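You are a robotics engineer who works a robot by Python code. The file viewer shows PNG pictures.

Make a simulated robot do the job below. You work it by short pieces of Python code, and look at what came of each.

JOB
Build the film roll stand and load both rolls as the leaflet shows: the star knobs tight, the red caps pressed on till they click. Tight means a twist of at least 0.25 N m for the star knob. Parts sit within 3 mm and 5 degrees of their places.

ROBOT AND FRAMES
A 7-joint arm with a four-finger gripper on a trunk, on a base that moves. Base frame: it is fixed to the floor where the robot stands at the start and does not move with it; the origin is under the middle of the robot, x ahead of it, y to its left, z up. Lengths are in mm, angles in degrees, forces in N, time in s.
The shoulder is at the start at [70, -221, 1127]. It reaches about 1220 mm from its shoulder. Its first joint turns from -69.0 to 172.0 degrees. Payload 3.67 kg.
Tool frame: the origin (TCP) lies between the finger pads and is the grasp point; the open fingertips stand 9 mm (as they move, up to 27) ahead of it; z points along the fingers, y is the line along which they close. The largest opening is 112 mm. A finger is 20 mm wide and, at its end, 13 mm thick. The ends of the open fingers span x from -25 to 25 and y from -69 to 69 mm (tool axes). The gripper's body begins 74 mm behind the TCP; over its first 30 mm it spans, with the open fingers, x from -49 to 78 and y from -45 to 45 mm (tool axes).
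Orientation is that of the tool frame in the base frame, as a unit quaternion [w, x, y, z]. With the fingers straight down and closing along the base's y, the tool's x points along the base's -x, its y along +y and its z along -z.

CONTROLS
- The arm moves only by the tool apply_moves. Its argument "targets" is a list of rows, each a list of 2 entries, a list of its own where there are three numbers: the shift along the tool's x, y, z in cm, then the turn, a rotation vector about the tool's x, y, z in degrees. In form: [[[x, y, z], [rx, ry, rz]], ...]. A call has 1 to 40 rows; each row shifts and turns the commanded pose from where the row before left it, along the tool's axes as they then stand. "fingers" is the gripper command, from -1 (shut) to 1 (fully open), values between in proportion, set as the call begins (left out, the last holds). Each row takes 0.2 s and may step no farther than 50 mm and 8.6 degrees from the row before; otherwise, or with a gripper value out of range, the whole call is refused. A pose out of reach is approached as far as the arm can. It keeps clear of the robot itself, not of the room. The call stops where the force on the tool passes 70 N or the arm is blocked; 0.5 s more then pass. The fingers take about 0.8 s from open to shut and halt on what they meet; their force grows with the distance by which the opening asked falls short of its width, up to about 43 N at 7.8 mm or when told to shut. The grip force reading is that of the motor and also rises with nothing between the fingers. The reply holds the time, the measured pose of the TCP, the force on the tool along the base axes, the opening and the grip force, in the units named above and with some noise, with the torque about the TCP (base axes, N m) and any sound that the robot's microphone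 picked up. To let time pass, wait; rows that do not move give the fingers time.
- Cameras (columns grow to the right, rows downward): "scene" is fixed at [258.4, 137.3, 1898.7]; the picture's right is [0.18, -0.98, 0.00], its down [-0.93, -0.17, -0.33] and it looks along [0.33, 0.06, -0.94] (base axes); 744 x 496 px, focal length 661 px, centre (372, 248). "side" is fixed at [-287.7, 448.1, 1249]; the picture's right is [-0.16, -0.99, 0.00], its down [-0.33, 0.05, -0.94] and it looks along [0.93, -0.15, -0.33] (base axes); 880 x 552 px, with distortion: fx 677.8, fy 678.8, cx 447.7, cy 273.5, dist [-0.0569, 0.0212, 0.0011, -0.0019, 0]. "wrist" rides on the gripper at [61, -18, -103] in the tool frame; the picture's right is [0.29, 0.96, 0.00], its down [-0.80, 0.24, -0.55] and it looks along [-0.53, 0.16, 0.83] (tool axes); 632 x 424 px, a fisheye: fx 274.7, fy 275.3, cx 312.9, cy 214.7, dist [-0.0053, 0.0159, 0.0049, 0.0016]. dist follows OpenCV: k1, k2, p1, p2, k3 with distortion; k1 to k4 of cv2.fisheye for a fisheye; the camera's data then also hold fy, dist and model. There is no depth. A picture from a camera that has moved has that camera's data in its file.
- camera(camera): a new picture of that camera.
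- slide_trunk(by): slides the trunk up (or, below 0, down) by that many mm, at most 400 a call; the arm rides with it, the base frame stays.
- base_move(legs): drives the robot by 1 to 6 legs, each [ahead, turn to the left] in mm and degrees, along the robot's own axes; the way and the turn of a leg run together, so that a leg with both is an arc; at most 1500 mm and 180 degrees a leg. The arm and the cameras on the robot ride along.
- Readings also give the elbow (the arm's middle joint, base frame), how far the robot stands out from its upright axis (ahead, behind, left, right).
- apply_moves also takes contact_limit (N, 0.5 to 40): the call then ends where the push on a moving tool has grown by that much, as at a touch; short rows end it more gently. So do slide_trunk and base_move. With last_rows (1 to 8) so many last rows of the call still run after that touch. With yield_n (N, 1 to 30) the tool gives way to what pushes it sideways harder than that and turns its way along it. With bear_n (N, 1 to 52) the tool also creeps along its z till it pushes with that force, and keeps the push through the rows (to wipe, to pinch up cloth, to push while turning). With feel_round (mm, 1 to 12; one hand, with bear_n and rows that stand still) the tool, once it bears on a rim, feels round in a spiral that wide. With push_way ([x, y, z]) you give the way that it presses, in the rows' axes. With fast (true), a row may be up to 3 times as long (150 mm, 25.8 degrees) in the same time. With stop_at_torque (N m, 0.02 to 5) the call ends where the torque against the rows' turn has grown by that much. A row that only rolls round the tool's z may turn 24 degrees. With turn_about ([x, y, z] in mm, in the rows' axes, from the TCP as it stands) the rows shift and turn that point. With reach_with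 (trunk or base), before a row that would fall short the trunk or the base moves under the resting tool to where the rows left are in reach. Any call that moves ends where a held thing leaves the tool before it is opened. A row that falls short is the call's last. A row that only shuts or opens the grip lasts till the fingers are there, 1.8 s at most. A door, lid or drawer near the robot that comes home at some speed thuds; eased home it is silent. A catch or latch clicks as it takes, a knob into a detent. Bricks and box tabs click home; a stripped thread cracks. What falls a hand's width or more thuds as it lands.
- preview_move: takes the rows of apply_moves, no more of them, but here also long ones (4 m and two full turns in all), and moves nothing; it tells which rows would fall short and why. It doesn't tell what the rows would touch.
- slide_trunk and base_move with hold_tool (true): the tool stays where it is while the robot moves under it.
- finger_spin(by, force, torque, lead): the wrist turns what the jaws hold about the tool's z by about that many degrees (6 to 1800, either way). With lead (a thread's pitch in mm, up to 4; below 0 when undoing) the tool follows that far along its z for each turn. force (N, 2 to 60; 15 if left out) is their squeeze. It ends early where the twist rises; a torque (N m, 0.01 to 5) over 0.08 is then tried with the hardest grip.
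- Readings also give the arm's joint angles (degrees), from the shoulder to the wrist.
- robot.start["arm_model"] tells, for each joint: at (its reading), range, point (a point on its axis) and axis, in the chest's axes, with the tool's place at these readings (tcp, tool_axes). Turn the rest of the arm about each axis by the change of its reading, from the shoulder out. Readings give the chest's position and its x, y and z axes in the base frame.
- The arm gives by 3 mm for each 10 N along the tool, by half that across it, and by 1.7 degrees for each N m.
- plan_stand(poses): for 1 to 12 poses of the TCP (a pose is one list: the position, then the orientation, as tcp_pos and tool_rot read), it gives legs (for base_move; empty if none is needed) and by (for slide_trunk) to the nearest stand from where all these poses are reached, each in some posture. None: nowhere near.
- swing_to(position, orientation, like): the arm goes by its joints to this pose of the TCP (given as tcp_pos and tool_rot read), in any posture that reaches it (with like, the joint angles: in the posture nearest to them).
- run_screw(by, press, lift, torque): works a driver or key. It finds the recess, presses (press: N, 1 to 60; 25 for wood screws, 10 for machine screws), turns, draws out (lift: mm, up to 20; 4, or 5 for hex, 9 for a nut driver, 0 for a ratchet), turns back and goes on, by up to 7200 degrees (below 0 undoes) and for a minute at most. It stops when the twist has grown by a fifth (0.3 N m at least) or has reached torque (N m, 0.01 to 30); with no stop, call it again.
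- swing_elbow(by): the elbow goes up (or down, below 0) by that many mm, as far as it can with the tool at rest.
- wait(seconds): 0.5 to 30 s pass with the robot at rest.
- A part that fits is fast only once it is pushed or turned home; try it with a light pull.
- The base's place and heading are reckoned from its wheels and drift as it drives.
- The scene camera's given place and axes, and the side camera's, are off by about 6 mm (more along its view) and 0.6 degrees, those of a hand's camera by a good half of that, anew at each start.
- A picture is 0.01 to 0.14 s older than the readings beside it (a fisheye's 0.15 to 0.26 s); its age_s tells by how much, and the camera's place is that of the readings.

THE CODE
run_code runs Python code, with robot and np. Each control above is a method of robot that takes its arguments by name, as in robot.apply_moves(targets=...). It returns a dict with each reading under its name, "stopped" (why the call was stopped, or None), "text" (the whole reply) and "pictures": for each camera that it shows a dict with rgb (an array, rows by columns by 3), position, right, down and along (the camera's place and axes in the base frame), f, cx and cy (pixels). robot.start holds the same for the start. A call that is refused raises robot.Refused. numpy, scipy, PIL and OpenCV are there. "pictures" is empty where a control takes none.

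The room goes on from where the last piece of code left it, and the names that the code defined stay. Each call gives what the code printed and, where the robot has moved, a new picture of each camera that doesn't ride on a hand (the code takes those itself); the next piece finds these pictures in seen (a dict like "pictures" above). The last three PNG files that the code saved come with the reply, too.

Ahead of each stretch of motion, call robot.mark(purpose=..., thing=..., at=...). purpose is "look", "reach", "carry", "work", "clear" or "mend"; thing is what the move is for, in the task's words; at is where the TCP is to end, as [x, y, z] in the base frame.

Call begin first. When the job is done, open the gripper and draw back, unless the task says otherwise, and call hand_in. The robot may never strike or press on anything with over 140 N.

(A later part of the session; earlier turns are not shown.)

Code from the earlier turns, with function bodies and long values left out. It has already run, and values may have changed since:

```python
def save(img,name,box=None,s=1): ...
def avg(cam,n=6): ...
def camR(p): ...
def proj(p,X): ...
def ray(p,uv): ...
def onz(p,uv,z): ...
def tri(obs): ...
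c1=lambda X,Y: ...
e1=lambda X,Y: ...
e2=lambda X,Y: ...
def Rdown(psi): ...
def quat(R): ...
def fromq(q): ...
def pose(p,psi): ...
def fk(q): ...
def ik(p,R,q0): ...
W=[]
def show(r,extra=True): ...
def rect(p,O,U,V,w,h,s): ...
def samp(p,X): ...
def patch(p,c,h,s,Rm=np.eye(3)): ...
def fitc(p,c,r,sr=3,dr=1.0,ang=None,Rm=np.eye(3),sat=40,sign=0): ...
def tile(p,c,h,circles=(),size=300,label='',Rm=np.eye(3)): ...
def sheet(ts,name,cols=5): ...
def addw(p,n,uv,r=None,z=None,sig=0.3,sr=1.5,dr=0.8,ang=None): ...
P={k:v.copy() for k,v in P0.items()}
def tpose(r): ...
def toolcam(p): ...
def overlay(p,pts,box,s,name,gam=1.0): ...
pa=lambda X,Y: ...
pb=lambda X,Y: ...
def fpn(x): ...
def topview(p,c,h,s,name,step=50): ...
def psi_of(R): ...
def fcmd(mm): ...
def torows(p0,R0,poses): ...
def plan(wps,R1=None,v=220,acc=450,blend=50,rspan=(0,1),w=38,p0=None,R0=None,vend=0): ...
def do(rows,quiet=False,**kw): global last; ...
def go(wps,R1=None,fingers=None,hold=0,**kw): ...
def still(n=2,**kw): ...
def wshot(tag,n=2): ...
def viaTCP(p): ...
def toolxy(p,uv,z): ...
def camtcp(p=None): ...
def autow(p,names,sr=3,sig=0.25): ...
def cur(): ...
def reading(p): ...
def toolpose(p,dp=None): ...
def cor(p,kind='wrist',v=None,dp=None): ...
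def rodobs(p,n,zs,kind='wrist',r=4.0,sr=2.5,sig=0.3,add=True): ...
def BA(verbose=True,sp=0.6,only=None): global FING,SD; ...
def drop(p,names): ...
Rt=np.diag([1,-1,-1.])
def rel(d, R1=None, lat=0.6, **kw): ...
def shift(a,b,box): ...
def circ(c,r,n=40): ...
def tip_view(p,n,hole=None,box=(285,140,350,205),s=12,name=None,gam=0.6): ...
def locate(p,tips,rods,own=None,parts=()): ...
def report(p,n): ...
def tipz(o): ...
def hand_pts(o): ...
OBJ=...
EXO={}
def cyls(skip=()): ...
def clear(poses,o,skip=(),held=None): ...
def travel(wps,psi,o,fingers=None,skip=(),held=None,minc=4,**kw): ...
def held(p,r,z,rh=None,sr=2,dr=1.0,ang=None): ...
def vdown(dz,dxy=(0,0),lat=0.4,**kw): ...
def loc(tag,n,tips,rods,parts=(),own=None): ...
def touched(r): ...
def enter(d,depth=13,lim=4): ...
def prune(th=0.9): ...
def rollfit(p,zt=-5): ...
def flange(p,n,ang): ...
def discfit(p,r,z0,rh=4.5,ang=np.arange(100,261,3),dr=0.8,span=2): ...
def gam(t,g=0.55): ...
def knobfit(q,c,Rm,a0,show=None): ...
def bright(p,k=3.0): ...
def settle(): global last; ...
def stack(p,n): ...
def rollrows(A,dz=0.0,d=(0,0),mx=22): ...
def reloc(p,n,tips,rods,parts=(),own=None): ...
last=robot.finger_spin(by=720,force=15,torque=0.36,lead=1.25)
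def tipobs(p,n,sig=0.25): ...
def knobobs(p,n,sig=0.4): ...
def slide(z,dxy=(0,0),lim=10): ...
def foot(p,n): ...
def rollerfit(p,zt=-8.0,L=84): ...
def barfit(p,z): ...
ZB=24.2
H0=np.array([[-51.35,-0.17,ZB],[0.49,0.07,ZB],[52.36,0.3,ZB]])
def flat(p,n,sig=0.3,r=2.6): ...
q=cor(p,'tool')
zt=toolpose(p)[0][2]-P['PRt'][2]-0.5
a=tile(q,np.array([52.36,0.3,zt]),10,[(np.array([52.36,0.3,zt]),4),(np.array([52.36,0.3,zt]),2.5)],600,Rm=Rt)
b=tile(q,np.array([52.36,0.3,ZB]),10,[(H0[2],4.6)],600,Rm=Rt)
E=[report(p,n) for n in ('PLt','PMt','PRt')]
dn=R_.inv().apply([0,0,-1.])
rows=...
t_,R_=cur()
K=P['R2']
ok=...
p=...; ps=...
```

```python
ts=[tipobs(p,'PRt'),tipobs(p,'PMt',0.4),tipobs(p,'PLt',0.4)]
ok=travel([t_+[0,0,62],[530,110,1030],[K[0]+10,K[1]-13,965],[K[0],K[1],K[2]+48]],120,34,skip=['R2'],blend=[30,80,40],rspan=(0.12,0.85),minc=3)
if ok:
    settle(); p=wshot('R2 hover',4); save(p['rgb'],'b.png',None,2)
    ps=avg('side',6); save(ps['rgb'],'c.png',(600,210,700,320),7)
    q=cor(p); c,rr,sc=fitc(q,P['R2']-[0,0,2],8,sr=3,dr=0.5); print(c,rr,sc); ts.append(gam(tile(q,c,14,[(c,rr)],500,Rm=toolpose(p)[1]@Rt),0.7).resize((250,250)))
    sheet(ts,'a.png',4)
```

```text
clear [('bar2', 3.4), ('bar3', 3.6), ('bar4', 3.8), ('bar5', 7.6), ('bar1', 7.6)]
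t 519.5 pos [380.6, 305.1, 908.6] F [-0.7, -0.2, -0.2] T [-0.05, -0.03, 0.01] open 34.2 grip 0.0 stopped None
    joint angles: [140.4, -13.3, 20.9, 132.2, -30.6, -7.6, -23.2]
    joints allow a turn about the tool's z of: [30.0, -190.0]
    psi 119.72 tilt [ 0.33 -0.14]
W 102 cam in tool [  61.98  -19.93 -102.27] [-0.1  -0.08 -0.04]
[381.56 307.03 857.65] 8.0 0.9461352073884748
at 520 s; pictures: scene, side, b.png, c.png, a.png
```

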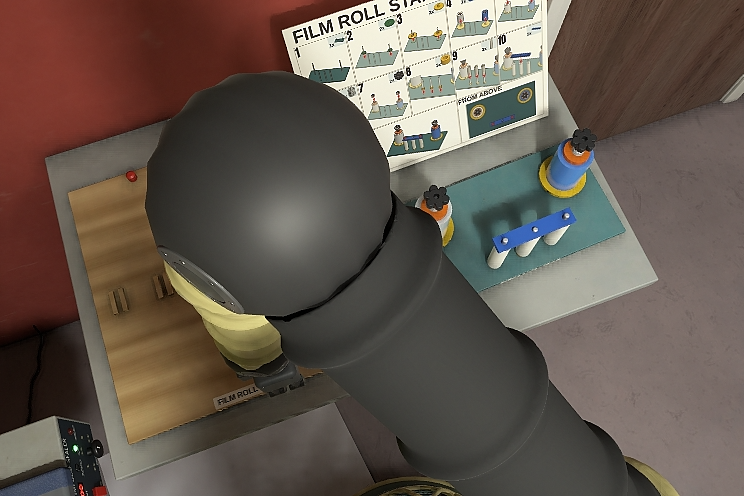

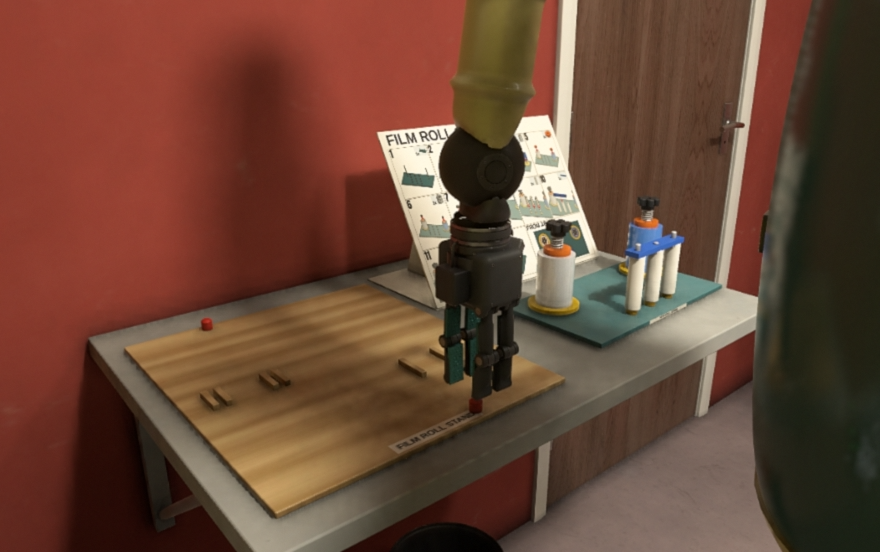

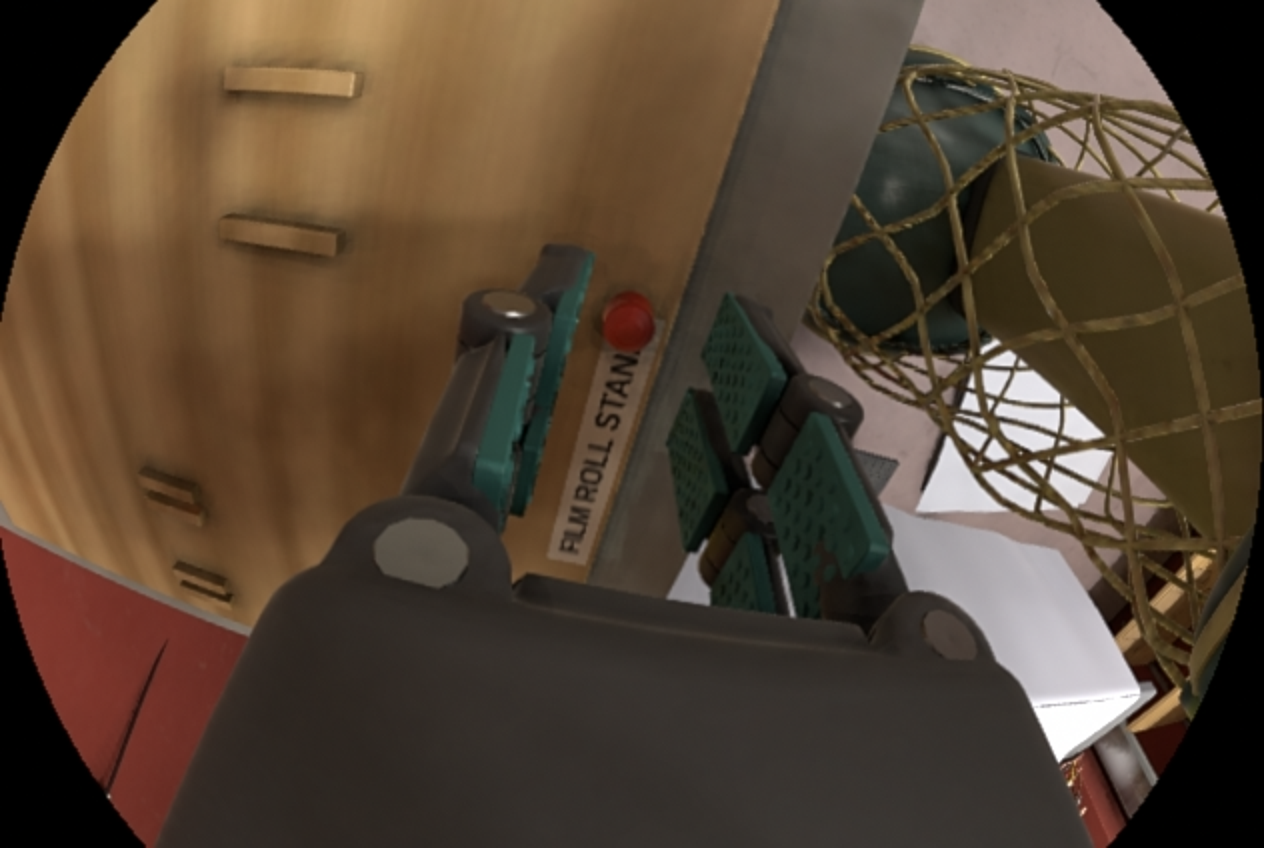

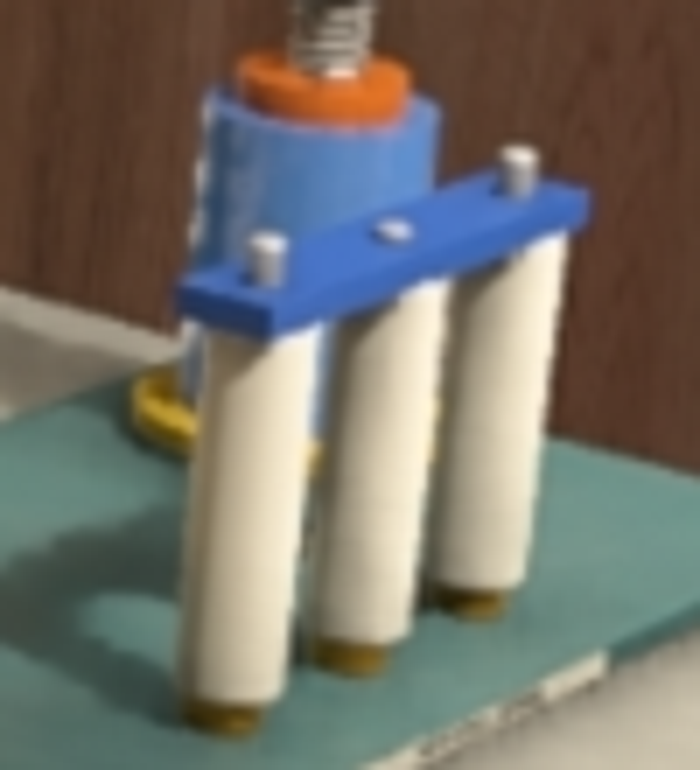

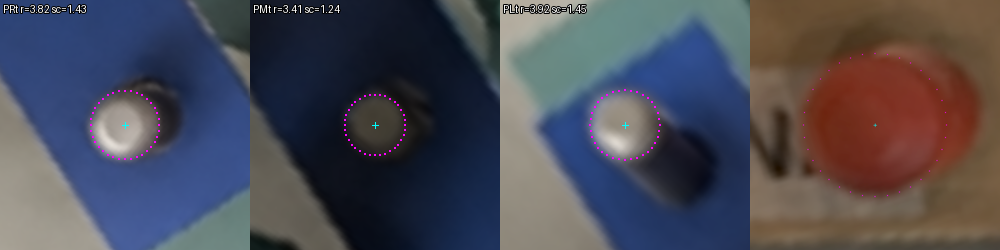

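```python
tb,Rb=toolpose(p); e=Rb.T@(c-tb); print(e)
t_,R_=cur(); d=c+[0,0,20.2]-tb
go([t_+[d[0],d[1],d[2]*0.6],t_+d],120,blend=8,v=70,acc=200,rspan=(0,0.7),fingers=26); print(cur()[0])
settle(); p0=wshot('R2 low',3)
def capfit(p,zs):
    q=bright(cor(p,'tool'),1.5); c,rr,sc=fitc(q,[0,0,zs],8,sr=2.5,dr=0,Rm=Rt,ang=np.arange(165,262,3)); cb,rb,sb=fitc(q,[0,0,zs+11.2],8,sr=2.5,dr=0,Rm=Rt,ang=np.arange(-60,12,3))
    print('shoulder',c,round(sc,2),'bottom',cb,round(sb,2)); return c,cb,[gam(tile(q,c,14,[(c,8)],350,Rm=Rt),0.7),gam(tile(q,cb,14,[(cb,8)],350,Rm=Rt),0.7)]
zs=toolpose(p0)[0][2]-857.65; c0,cb0,ts=capfit(p0,zs); sheet(ts,'a.png',4)
```

```text
[-2.14 -0.5  50.48]
t 521.2 pos [381.0, 308.7, 877.5] F [0.5, -0.4, 0.2] T [0.0, 0.01, -0.01] open 25.8 grip 0.0 stopped None
    joint angles: [136.6, -15.2, 19.4, 130.7, -31.0, -4.9, -23.3]
    joints allow a turn about the tool's z of: [20.0, -190.0]
    psi 120.23 tilt [-0.27 -0.15]
[381.59 308.44 877.57]
W 103 cam in tool [  62.13  -18.88 -103.57] [ 0.08  0.03 -0.05]
shoulder [-0.33  1.47 20.11] 1.27 bottom [ 1.05  1.48 31.31] 1.13
at 522 s; pictures: scene, side, a.png
```

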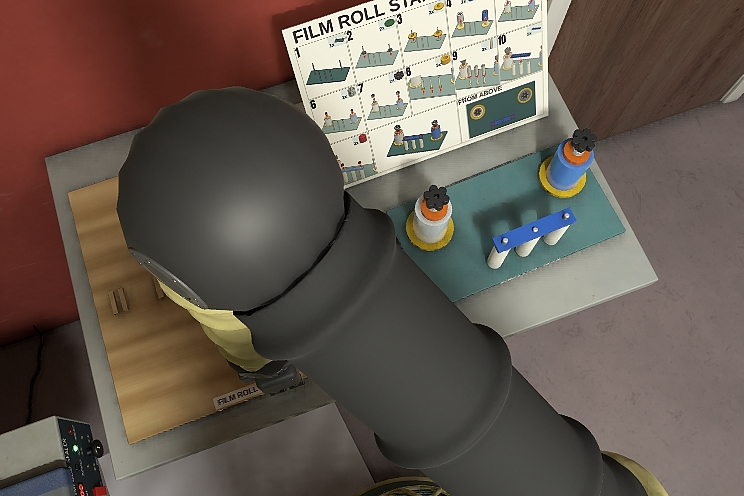

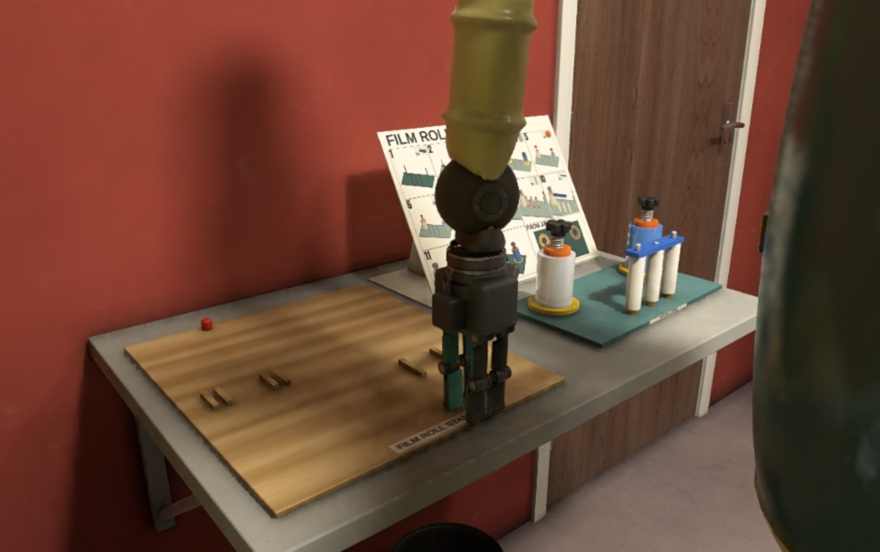

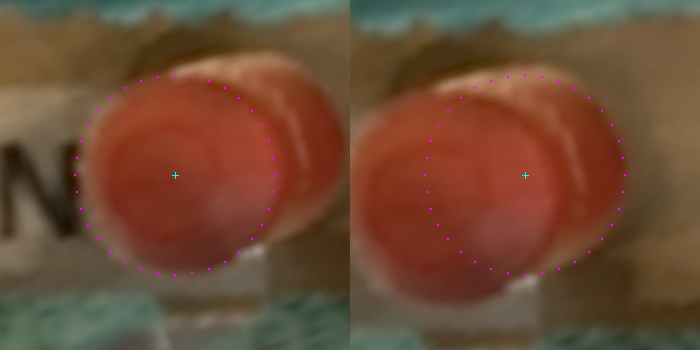

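```python
do([[[0.03,0.08,0],[0,0,0]],[[0,0,0],[0,0,0]],[[0,0,0],[0,0,0]]],fingers=-1); settle(); p=wshot('R2 held',4); show(last)
c,cb,t2=capfit(p,zs); sheet(ts+t2,'a.png',4); save(p['rgb'],'b.png',(240,100,400,260),6)
```

```text
t 522.6 pos [380.5, 308.2, 876.4] F [0.2, 1.2, -0.7] T [0.0, -0.02, -0.03] open 11.8 grip 42.8 stopped None
    mean force: [-0.24, 0.02, 0.06]
    joint angles: [136.6, -15.3, 19.4, 130.7, -30.9, -4.8, -23.2]
    joints allow a turn about the tool's z of: [20.0, -190.0]
    psi 120.26 tilt [-0.27 -0.14]
W 104 cam in tool [  60.36  -19.22 -103.87] [0.1  0.06 0.  ]
t 523.1 pos [380.5, 308.2, 876.4] F [-0.1, 0.0, -0.6] T [0.03, -0.02, -0.01] open 11.8 grip 42.5 stopped None
    mean force: [-0.01, -0.01, -0.31]
    joint angles: [136.6, -15.3, 19.4, 130.7, -30.9, -4.8, -23.2]
shoulder [-0.12  0.59 20.11] 1.1 bottom [-0.94  0.48 31.31] 1.06
at 523 s; pictures: scene, side, a.png, b.png
```

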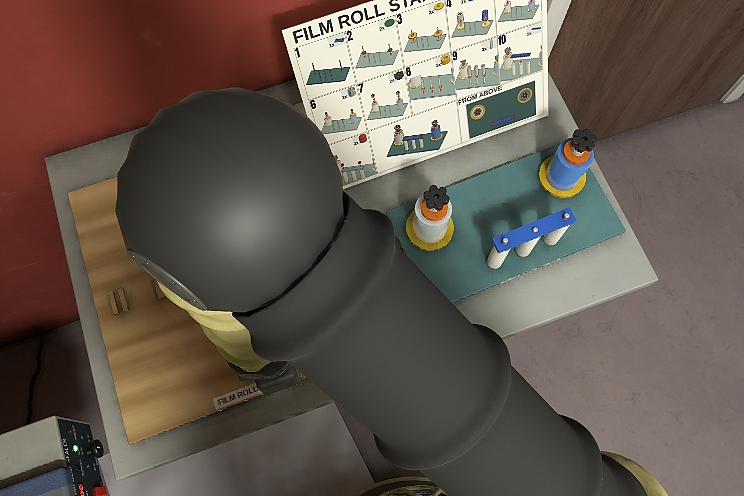

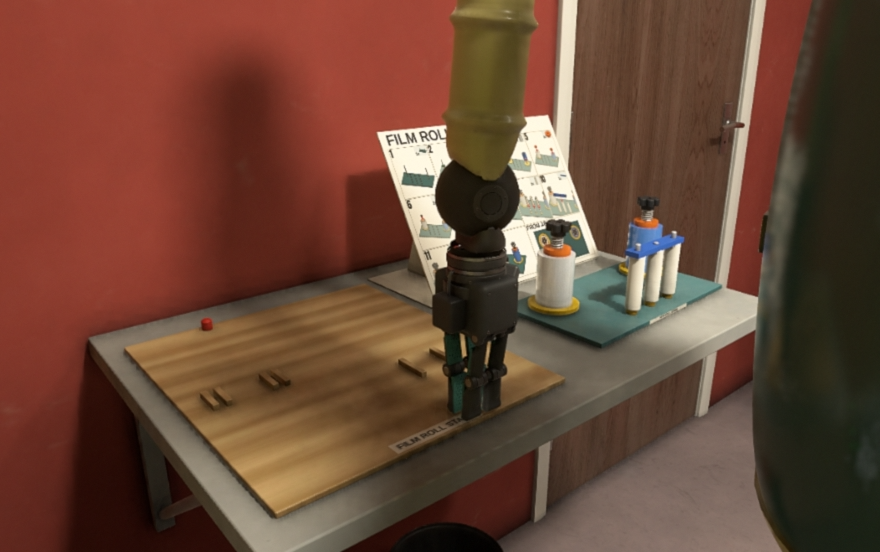

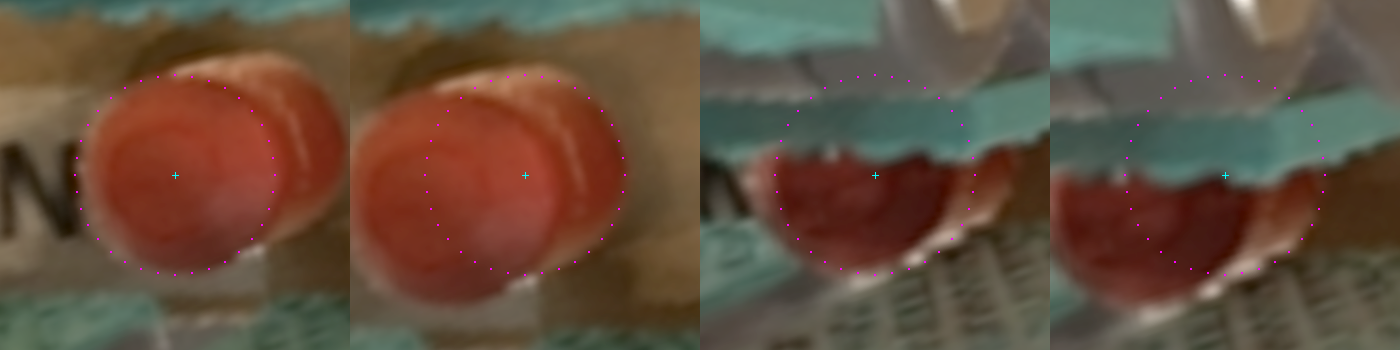

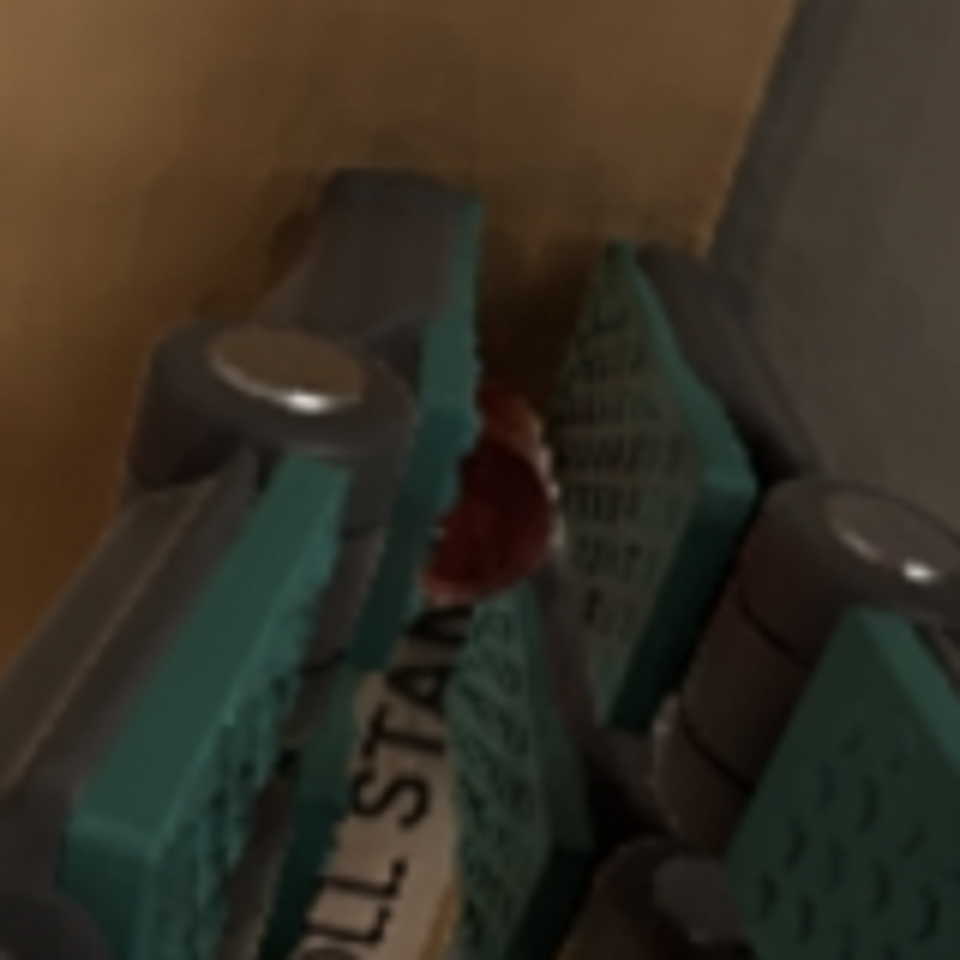

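```python
OBJ.pop('R2'); hk=np.array([-0.6,0.2]); t_,R_=cur(); S=P['PLt']
robot.mark(purpose='carry',thing='first red cap',at=[float(S[0]),float(S[1]),980.])
psi=120; tgt=np.array([S[0],S[1],1010.])-Rdown(psi).apply([hk[0],hk[1],0])
ok=travel([t_+[0,0,75],[560,80,1045],[tgt[0],tgt[1],1048],tgt],psi,12,held=(8.5,31),blend=[55,60,22],minc=8)
if ok:
    settle(); p=wshot('R2 over PL',4)
    overlay(cor(p),np.array([P[n] for n in ['KL','PLt','PMt','PRt']]),(0,0,632,424),2,'b.png')
    ts=[tipobs(p,'PMt'),knobobs(p,'KL')]; c,cb,t2=capfit(p,18.5); sheet([t.resize((350,350)) for t in ts]+t2,'a.png',4)
```

```text
clear [('PLt', 20.0), ('bar5', 29.0), ('bar6', 29.0), ('bar4', 31.2), ('bar3', 35.3)]
t 526.5 pos [621.4, 9.1, 1009.8] F [-1.1, 0.7, -0.5] T [0.0, 0.02, 0.01] open 11.8 grip 42.7 stopped None
    joint angles: [161.2, 27.8, -15.8, 136.6, -52.1, -25.1, -54.0]
    joints allow a turn about the tool's z of: [290.0, -140.0]
    psi 119.76 tilt [0.05 0.15]
W 105 cam in tool [  62.91  -17.73 -102.13] [-0.04  0.12  0.05]
shoulder [-0.8  0.7 18.5] 1.46 bottom [-1.01  0.23 29.7 ] 1.32
at 527 s; pictures: scene, side, b.png, a.png
```

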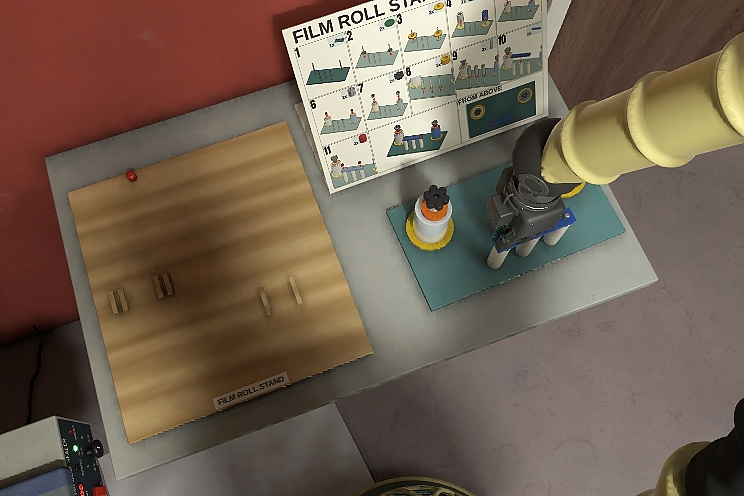

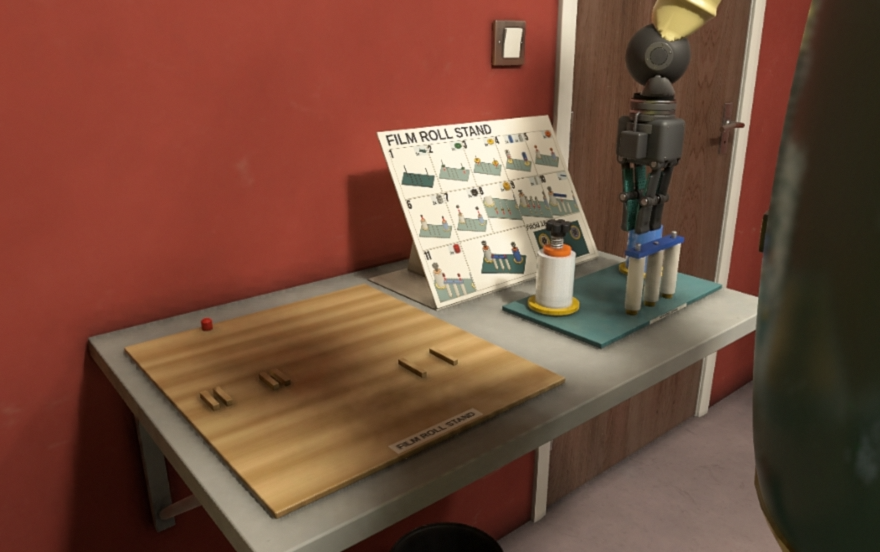

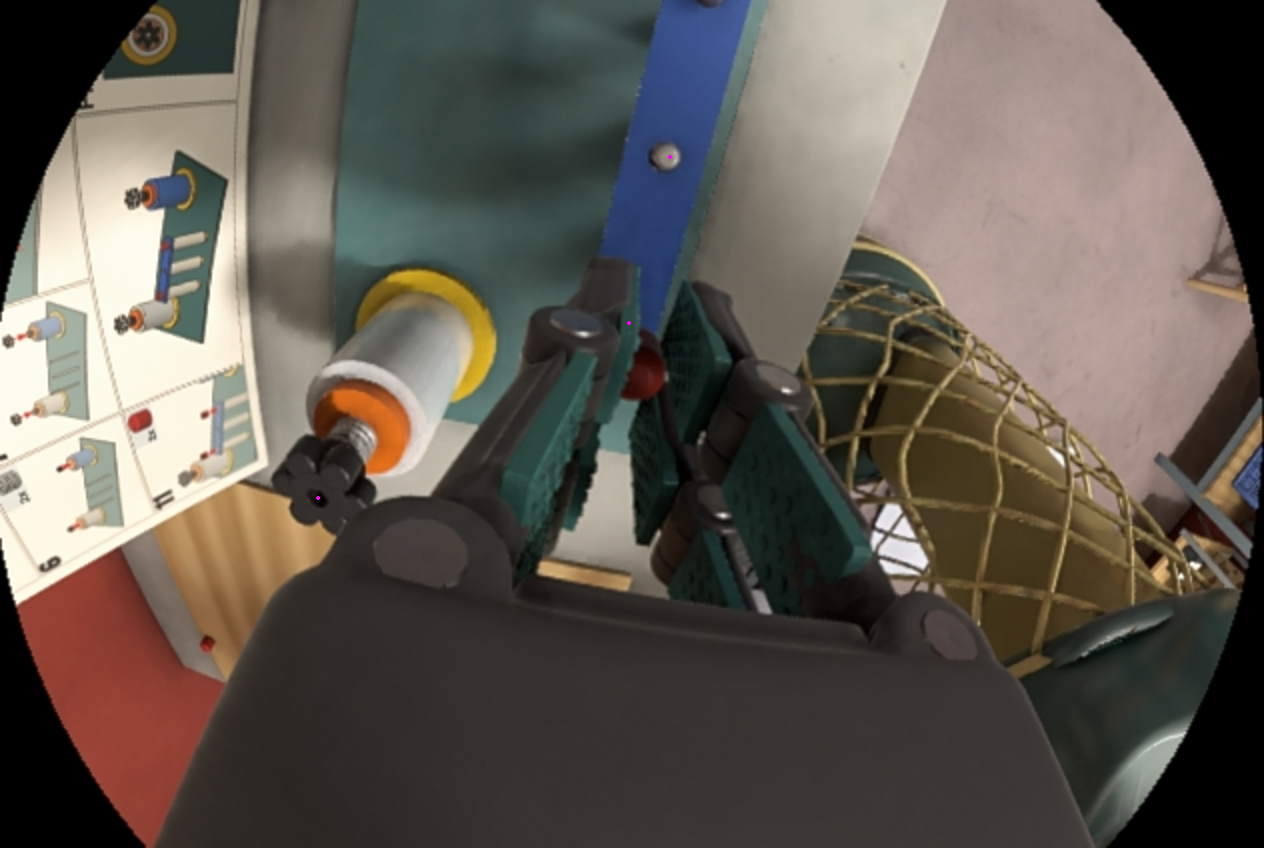

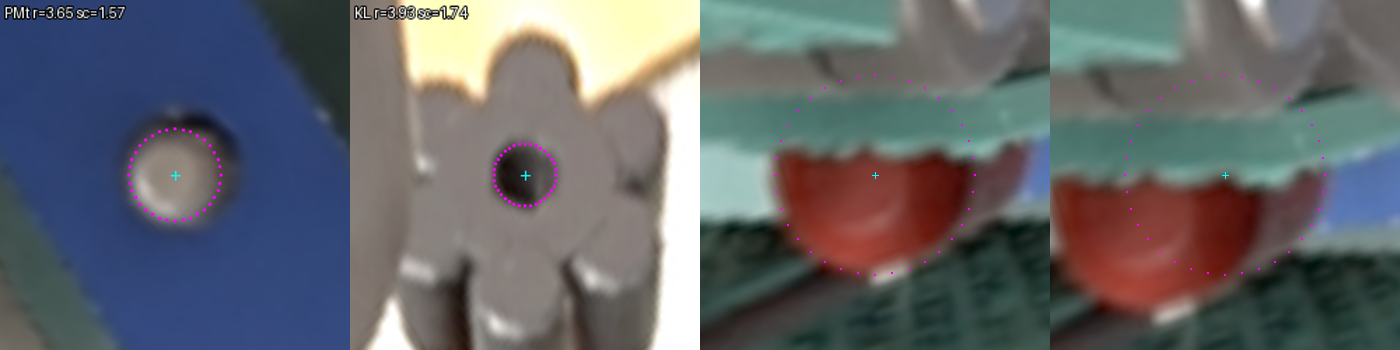

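```python
BA(False,sp=1.0); e=report(p,'PLt'); hk=np.array([-0.7,0.3])
vdown(e[2]-35.5,e[:2]-hk,v=50,acc=150); settle()
p=wshot('R2 over PL b',4); ts=[tipobs(p,'PMt'),knobobs(p,'KL')]; BA(False,sp=1.0); e=report(p,'PLt'); sheet(ts,'a.png',7)
if np.linalg.norm(e[:2]-hk)<1.8:
    r=enter(e[:2]-hk,depth=14.5,lim=4); print(cur()[0])
```

```text
chi2/n 0.52 wrist [-2.18  1.05 -3.73 -0.04  0.14 -0.41] sd [0.12 0.26 0.44 0.02 0.03 0.03] cam in tool [  61.51  -20.43 -107.18]
PLt in tool [-0.94 -1.68 50.54] tool [ 621.28    8.02 1009.52] tilt [0.04 0.15]
t 527.8 pos [623.1, 9.7, 993.5] F [0.2, -1.2, -0.4] T [0.01, -0.03, -0.01] open 11.8 grip 42.6 stopped None
    joint angles: [158.8, 27.4, -15.9, 136.3, -52.9, -22.9, -53.2]
    joints allow a turn about the tool's z of: [310.0, -140.0]
    psi 119.7 tilt [0.01 0.19]
W 106 cam in tool [  62.67  -18.33 -105.23] [-0.06  0.08 -0.08]
chi2/n 0.52 wrist [-2.18  1.05 -3.73 -0.04  0.14 -0.41] sd [0.12 0.26 0.44 0.02 0.03 0.03] cam in tool [  61.51  -20.44 -107.19]
PLt in tool [-0.85  1.31 35.45] tool [623.81   9.62 994.43] tilt [0.07 0.15]
t 530.5 pos [621.6, 9.2, 981.8] F [0.7, 0.9, -0.2] T [-0.02, -0.03, 0.01] open 11.8 grip 42.9 stopped stopped in row 7: the force on the tool changed by as much as was asked; the commanded pose now lies on the row's line, as far along as the tool got
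    joint angles: [156.8, 26.6, -16.1, 136.4, -53.7, -20.5, -52.3]
    joints allow a turn about the tool's z of: [330.0, -140.0]
    stopped in row 7: the force on the tool changed by as much as was asked; the commanded pose now lies on the row's line, as far along as the tool got
    psi 119.76 tilt [0.13 0.24]
[622.22   9.71 981.5 ]
at 530 s; pictures: scene, side, a.png
```

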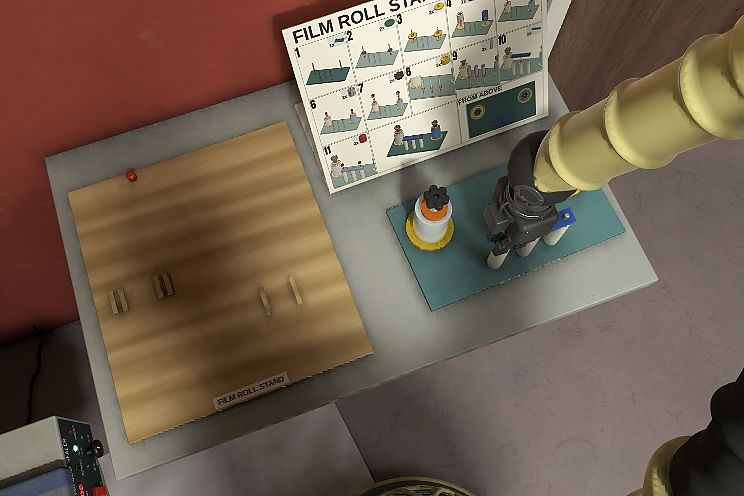

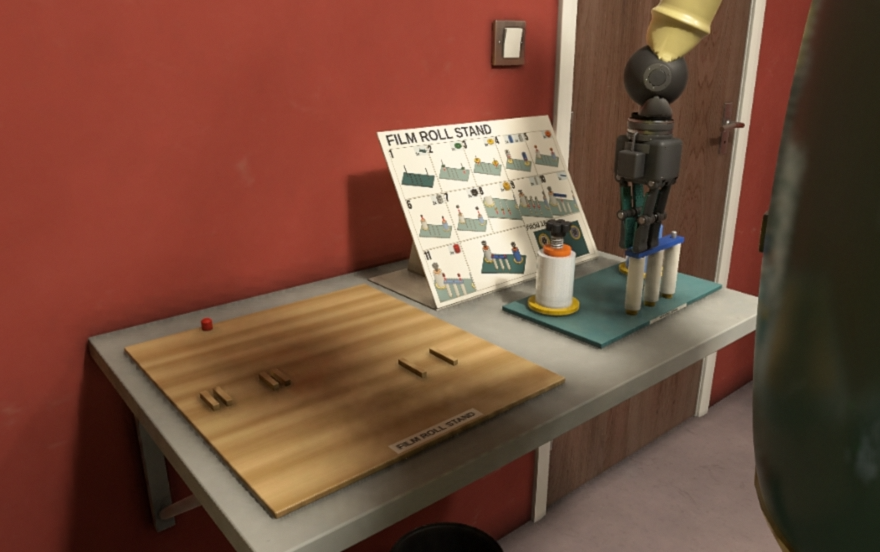

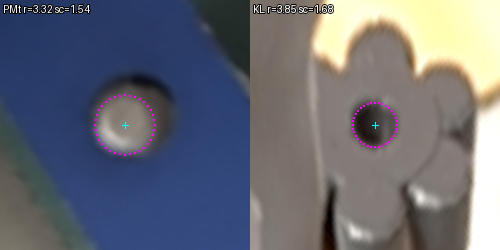

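```python
robot.mark(purpose='work',thing='first red cap',at=[622.,10.,979.5])
r=do([[[0,0,0.15],[0,0,0]]]*7,contact_limit=26); print(r['text']); print(cur()[0])
```

```text
t 532.7 pos [621.2, 9.9, 980.9] F [-0.4, 0.8, 1.4] T [0.0, 0.02, 0.05] open 11.8 grip 42.9 stopped stopped in row 7: the force on the tool changed by as much as was asked; the commanded pose now lies on the row's line, as far along as the tool got
    joint angles: [156.5, 26.5, -16.0, 136.2, -53.6, -20.5, -52.4]
    joints allow a turn about the tool's z of: [340.0, -140.0]
    heard: snap
    stopped in row 7: the force on the tool changed by as much as was asked; the commanded pose now lies on the row's line, as far along as the tool got
    psi 119.7 tilt [0.07 0.08]
time: 532.7
tcp_pos: [621.2, 9.9, 980.9]
tool_rot: [-0.001, 0.865, -0.502, 0.0]
ft_force: [-0.4, 0.8, 1.4]
ft_torque: [0.0, 0.02, 0.05]
opening: 11.8
grip_force: 42.9
joint angles: [156.5, 26.5, -16.0, 136.2, -53.6, -20.5, -52.4]
elbow: [522.0, -153.7, 1645.0]
joints allow a turn about the tool's z of: [340.0, -140.0]
trunk travel left (down, up): [-684.0, 156.0]
robot x, y, heading: [-0.0, 1.1, 41.8]
stands out: [536.0, 280.0, 300.0, 547.0]
chest position: [0.4, -0.5, 1236.0]
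chest axes: [[0.745, 0.6671, -0.0001], [-0.6671, 0.745, -0.0001], [0.0, 0.0001, 1.0]]
heard: snap
stopped in row 7: the force on the tool changed by as much as was asked; the commanded pose now lies on the row's line, as far along as the tool got
[622.41  10.01 980.19]
at 533 s; pictures: scene, side
```

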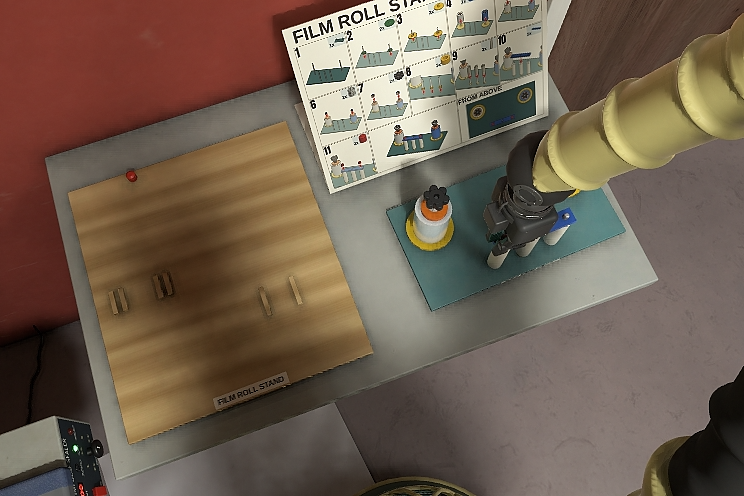

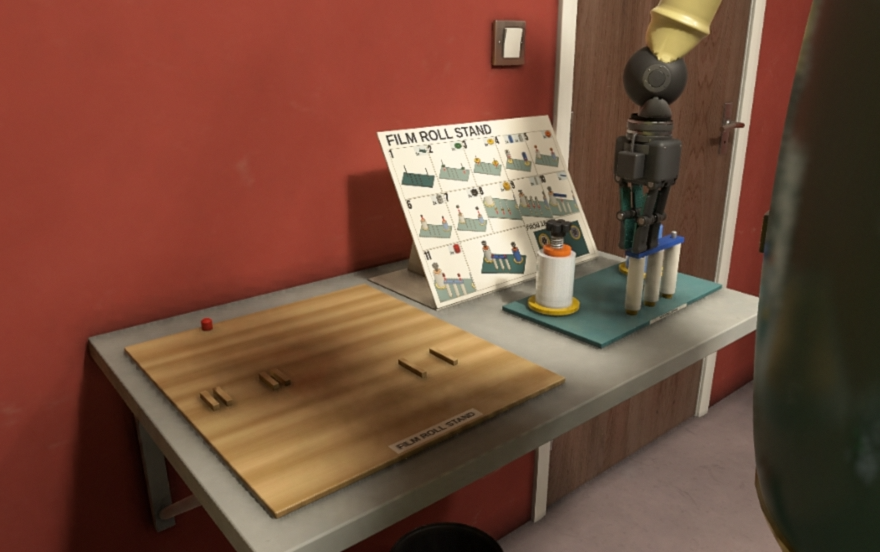

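```python
r=do([[[0,0,-0.07],[0,0,0]]]*2+[[[0,0,0],[0,0,0]]]*3); print(cur()[0])
```

```text
t 533.8 pos [621.2, 9.8, 981.0] F [0.6, 5.1, 1.1] T [0.09, -0.01, 0.01] open 11.8 grip 43.1 stopped None
    mean force: [1.5, 4.55, 0.95]
    joint angles: [156.6, 26.6, -16.1, 136.3, -53.7, -20.4, -52.4]
    joints allow a turn about the tool's z of: [330.0, -140.0]
    psi 119.72 tilt [0.06 0.3 ]
[621.82   9.9  980.64]
at 534 s; pictures: scene, side
```

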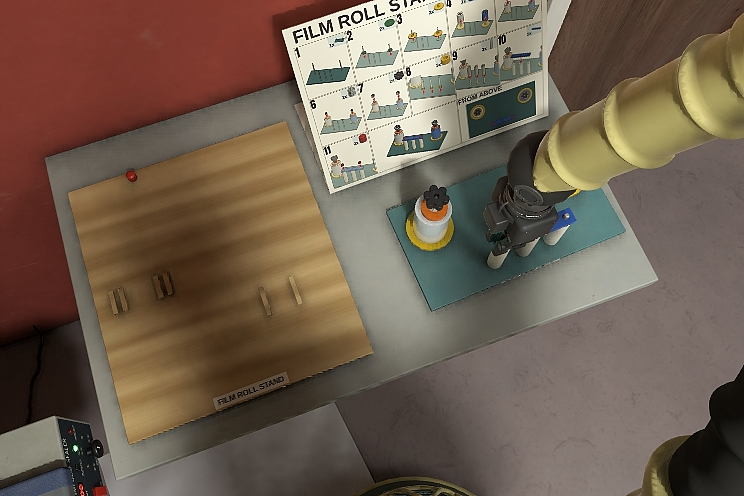

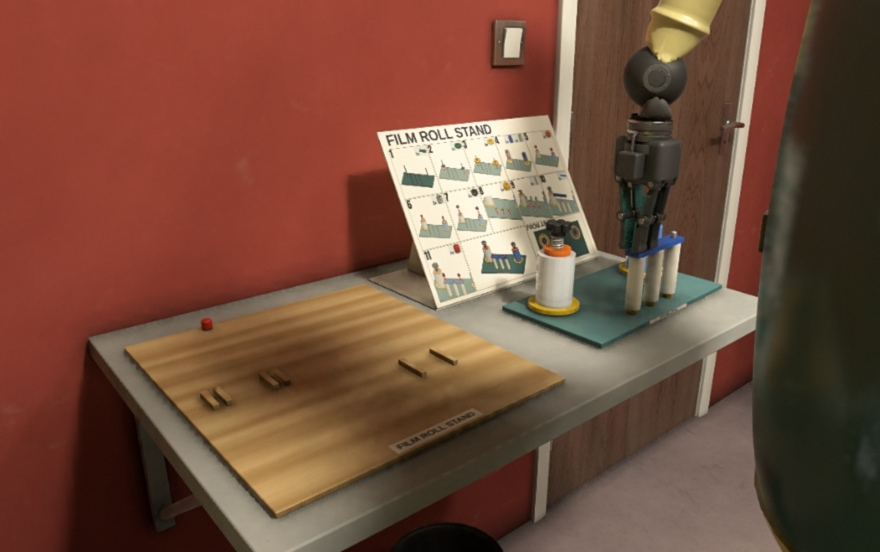

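```python
t_,R_=cur(); d=R_.inv().apply([0.15,0.5,0])/10
r=do([[[d[0],d[1],-0.07],[0,0,0]],[[0,0,-0.08],[0,0,0]]]+[[[0,0,0],[0,0,0]]]*3); print(cur()[0])
```

```text
t 534.9 pos [621.3, 9.9, 981.0] F [-0.6, 2.3, -4.9] T [-0.03, 0.01, 0.0] open 11.8 grip 42.6 stopped None
    mean force: [-1.09, 2.14, -4.74]
    joint angles: [156.5, 26.5, -16.0, 136.3, -53.5, -20.6, -52.4]
    joints allow a turn about the tool's z of: [330.0, -140.0]
    psi 119.76 tilt [-0.04  0.1 ]
[622.21  10.18 981.2 ]
at 535 s; pictures: scene, side
```

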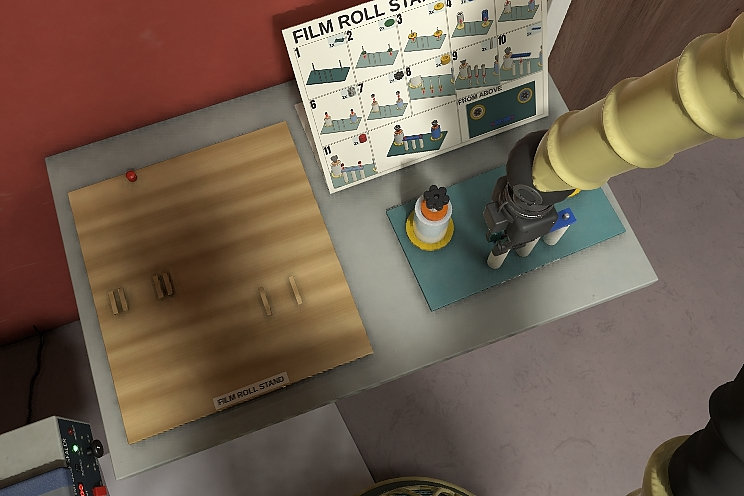

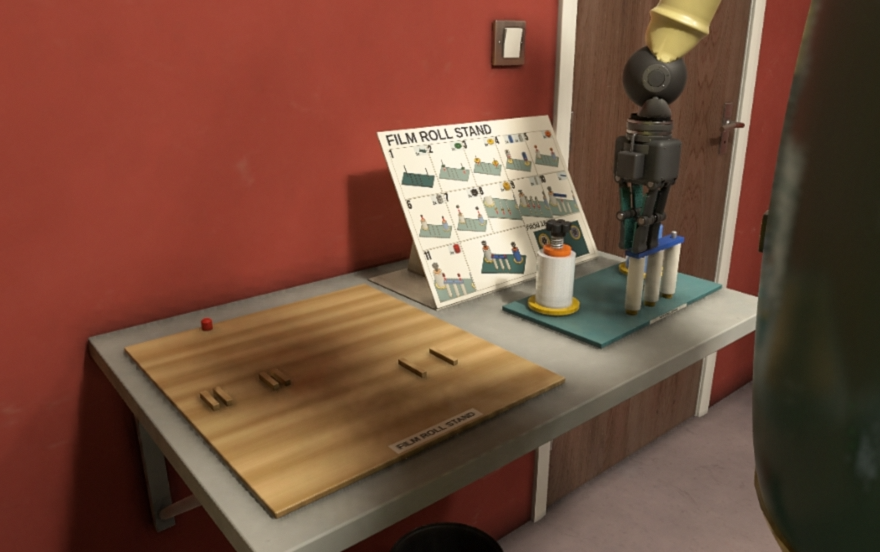

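```python
n31=np.array([np.cos(np.radians(31)),np.sin(np.radians(31))]); q=cor(W[80])
dw=[onz(q,(u/2,v/2),841)[:2]@n31 for u,v in [(129,60),(131,200),(150,380),(178,500)]]; print('wall',np.round(dw),'cap',P['R1'][:2]@n31)
robot.mark(purpose='clear',thing='first red cap',at=[622.,10.,1030.])
still(2,fingers=fcmd(28)); EXO['capL']=(P['PLt'][:2].copy(),8.5,964)
settle(); p=wshot('R2 released',4); save(p['rgb'],'a.png',(220,40,420,260),4)
t_,R_=cur(); K=P['R1']
if min(dw)-K[:2]@n31>75:
    robot.mark(purpose='reach',thing='second red cap',at=[float(K[0]),float(K[1]),877.5])
    ok=travel([t_+[0,0,62],[620,200,1045],[K[0]-4,K[1]-25,975],[K[0],K[1],K[2]+48]],112,28,skip=['R1'],blend=[32,90,45],rspan=(0.12,0.85),minc=3)
    if ok:
        settle(); p=wshot('R1 hover',4); save(p['rgb'],'b.png',None,2)
        ps=avg('side',6); save(ps['rgb'],'c.png',(600,210,700,320),7)
```

```text
wall [ 997.  997.  999. 1001.] cap 902.9608691537111
t 536.5 pos [621.4, 9.5, 980.7] F [-0.2, -1.0, -1.1] T [0.01, -0.04, 0.05] open 28.0 grip 0.1 stopped None
    mean force: [0.65, 0.39, 0.19]
    joint angles: [156.4, 26.4, -16.1, 136.3, -53.6, -20.4, -52.3]
    joints allow a turn about the tool's z of: [330.0, -140.0]
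    psi 119.73 tilt [0.06 0.07]
W 107 cam in tool [  62.07  -19.93 -102.7 ] [-0.17  0.06 -0.02]
clear [('capL', 5.1), ('bar6', 6.2), ('bar5', 6.4), ('bar4', 6.5), ('PLt', 9.6)]
t 541.3 pos [664.1, 645.8, 911.4] F [-0.8, -0.2, -0.1] T [-0.02, 0.03, 0.0] open 28.0 grip 0.0 stopped None
    joint angles: [110.8, -6.3, 23.6, 60.7, -24.6, -54.1, -40.5]
    joints allow a turn about the tool's z of: [230.0, -150.0]
    psi 111.9 tilt [-0.11 -0.1 ]
W 108 cam in tool [  60.89  -18.06 -102.52] [-0.02 -0.19  0.05]
at 542 s; pictures: scene, side, a.png, b.png, c.png
```

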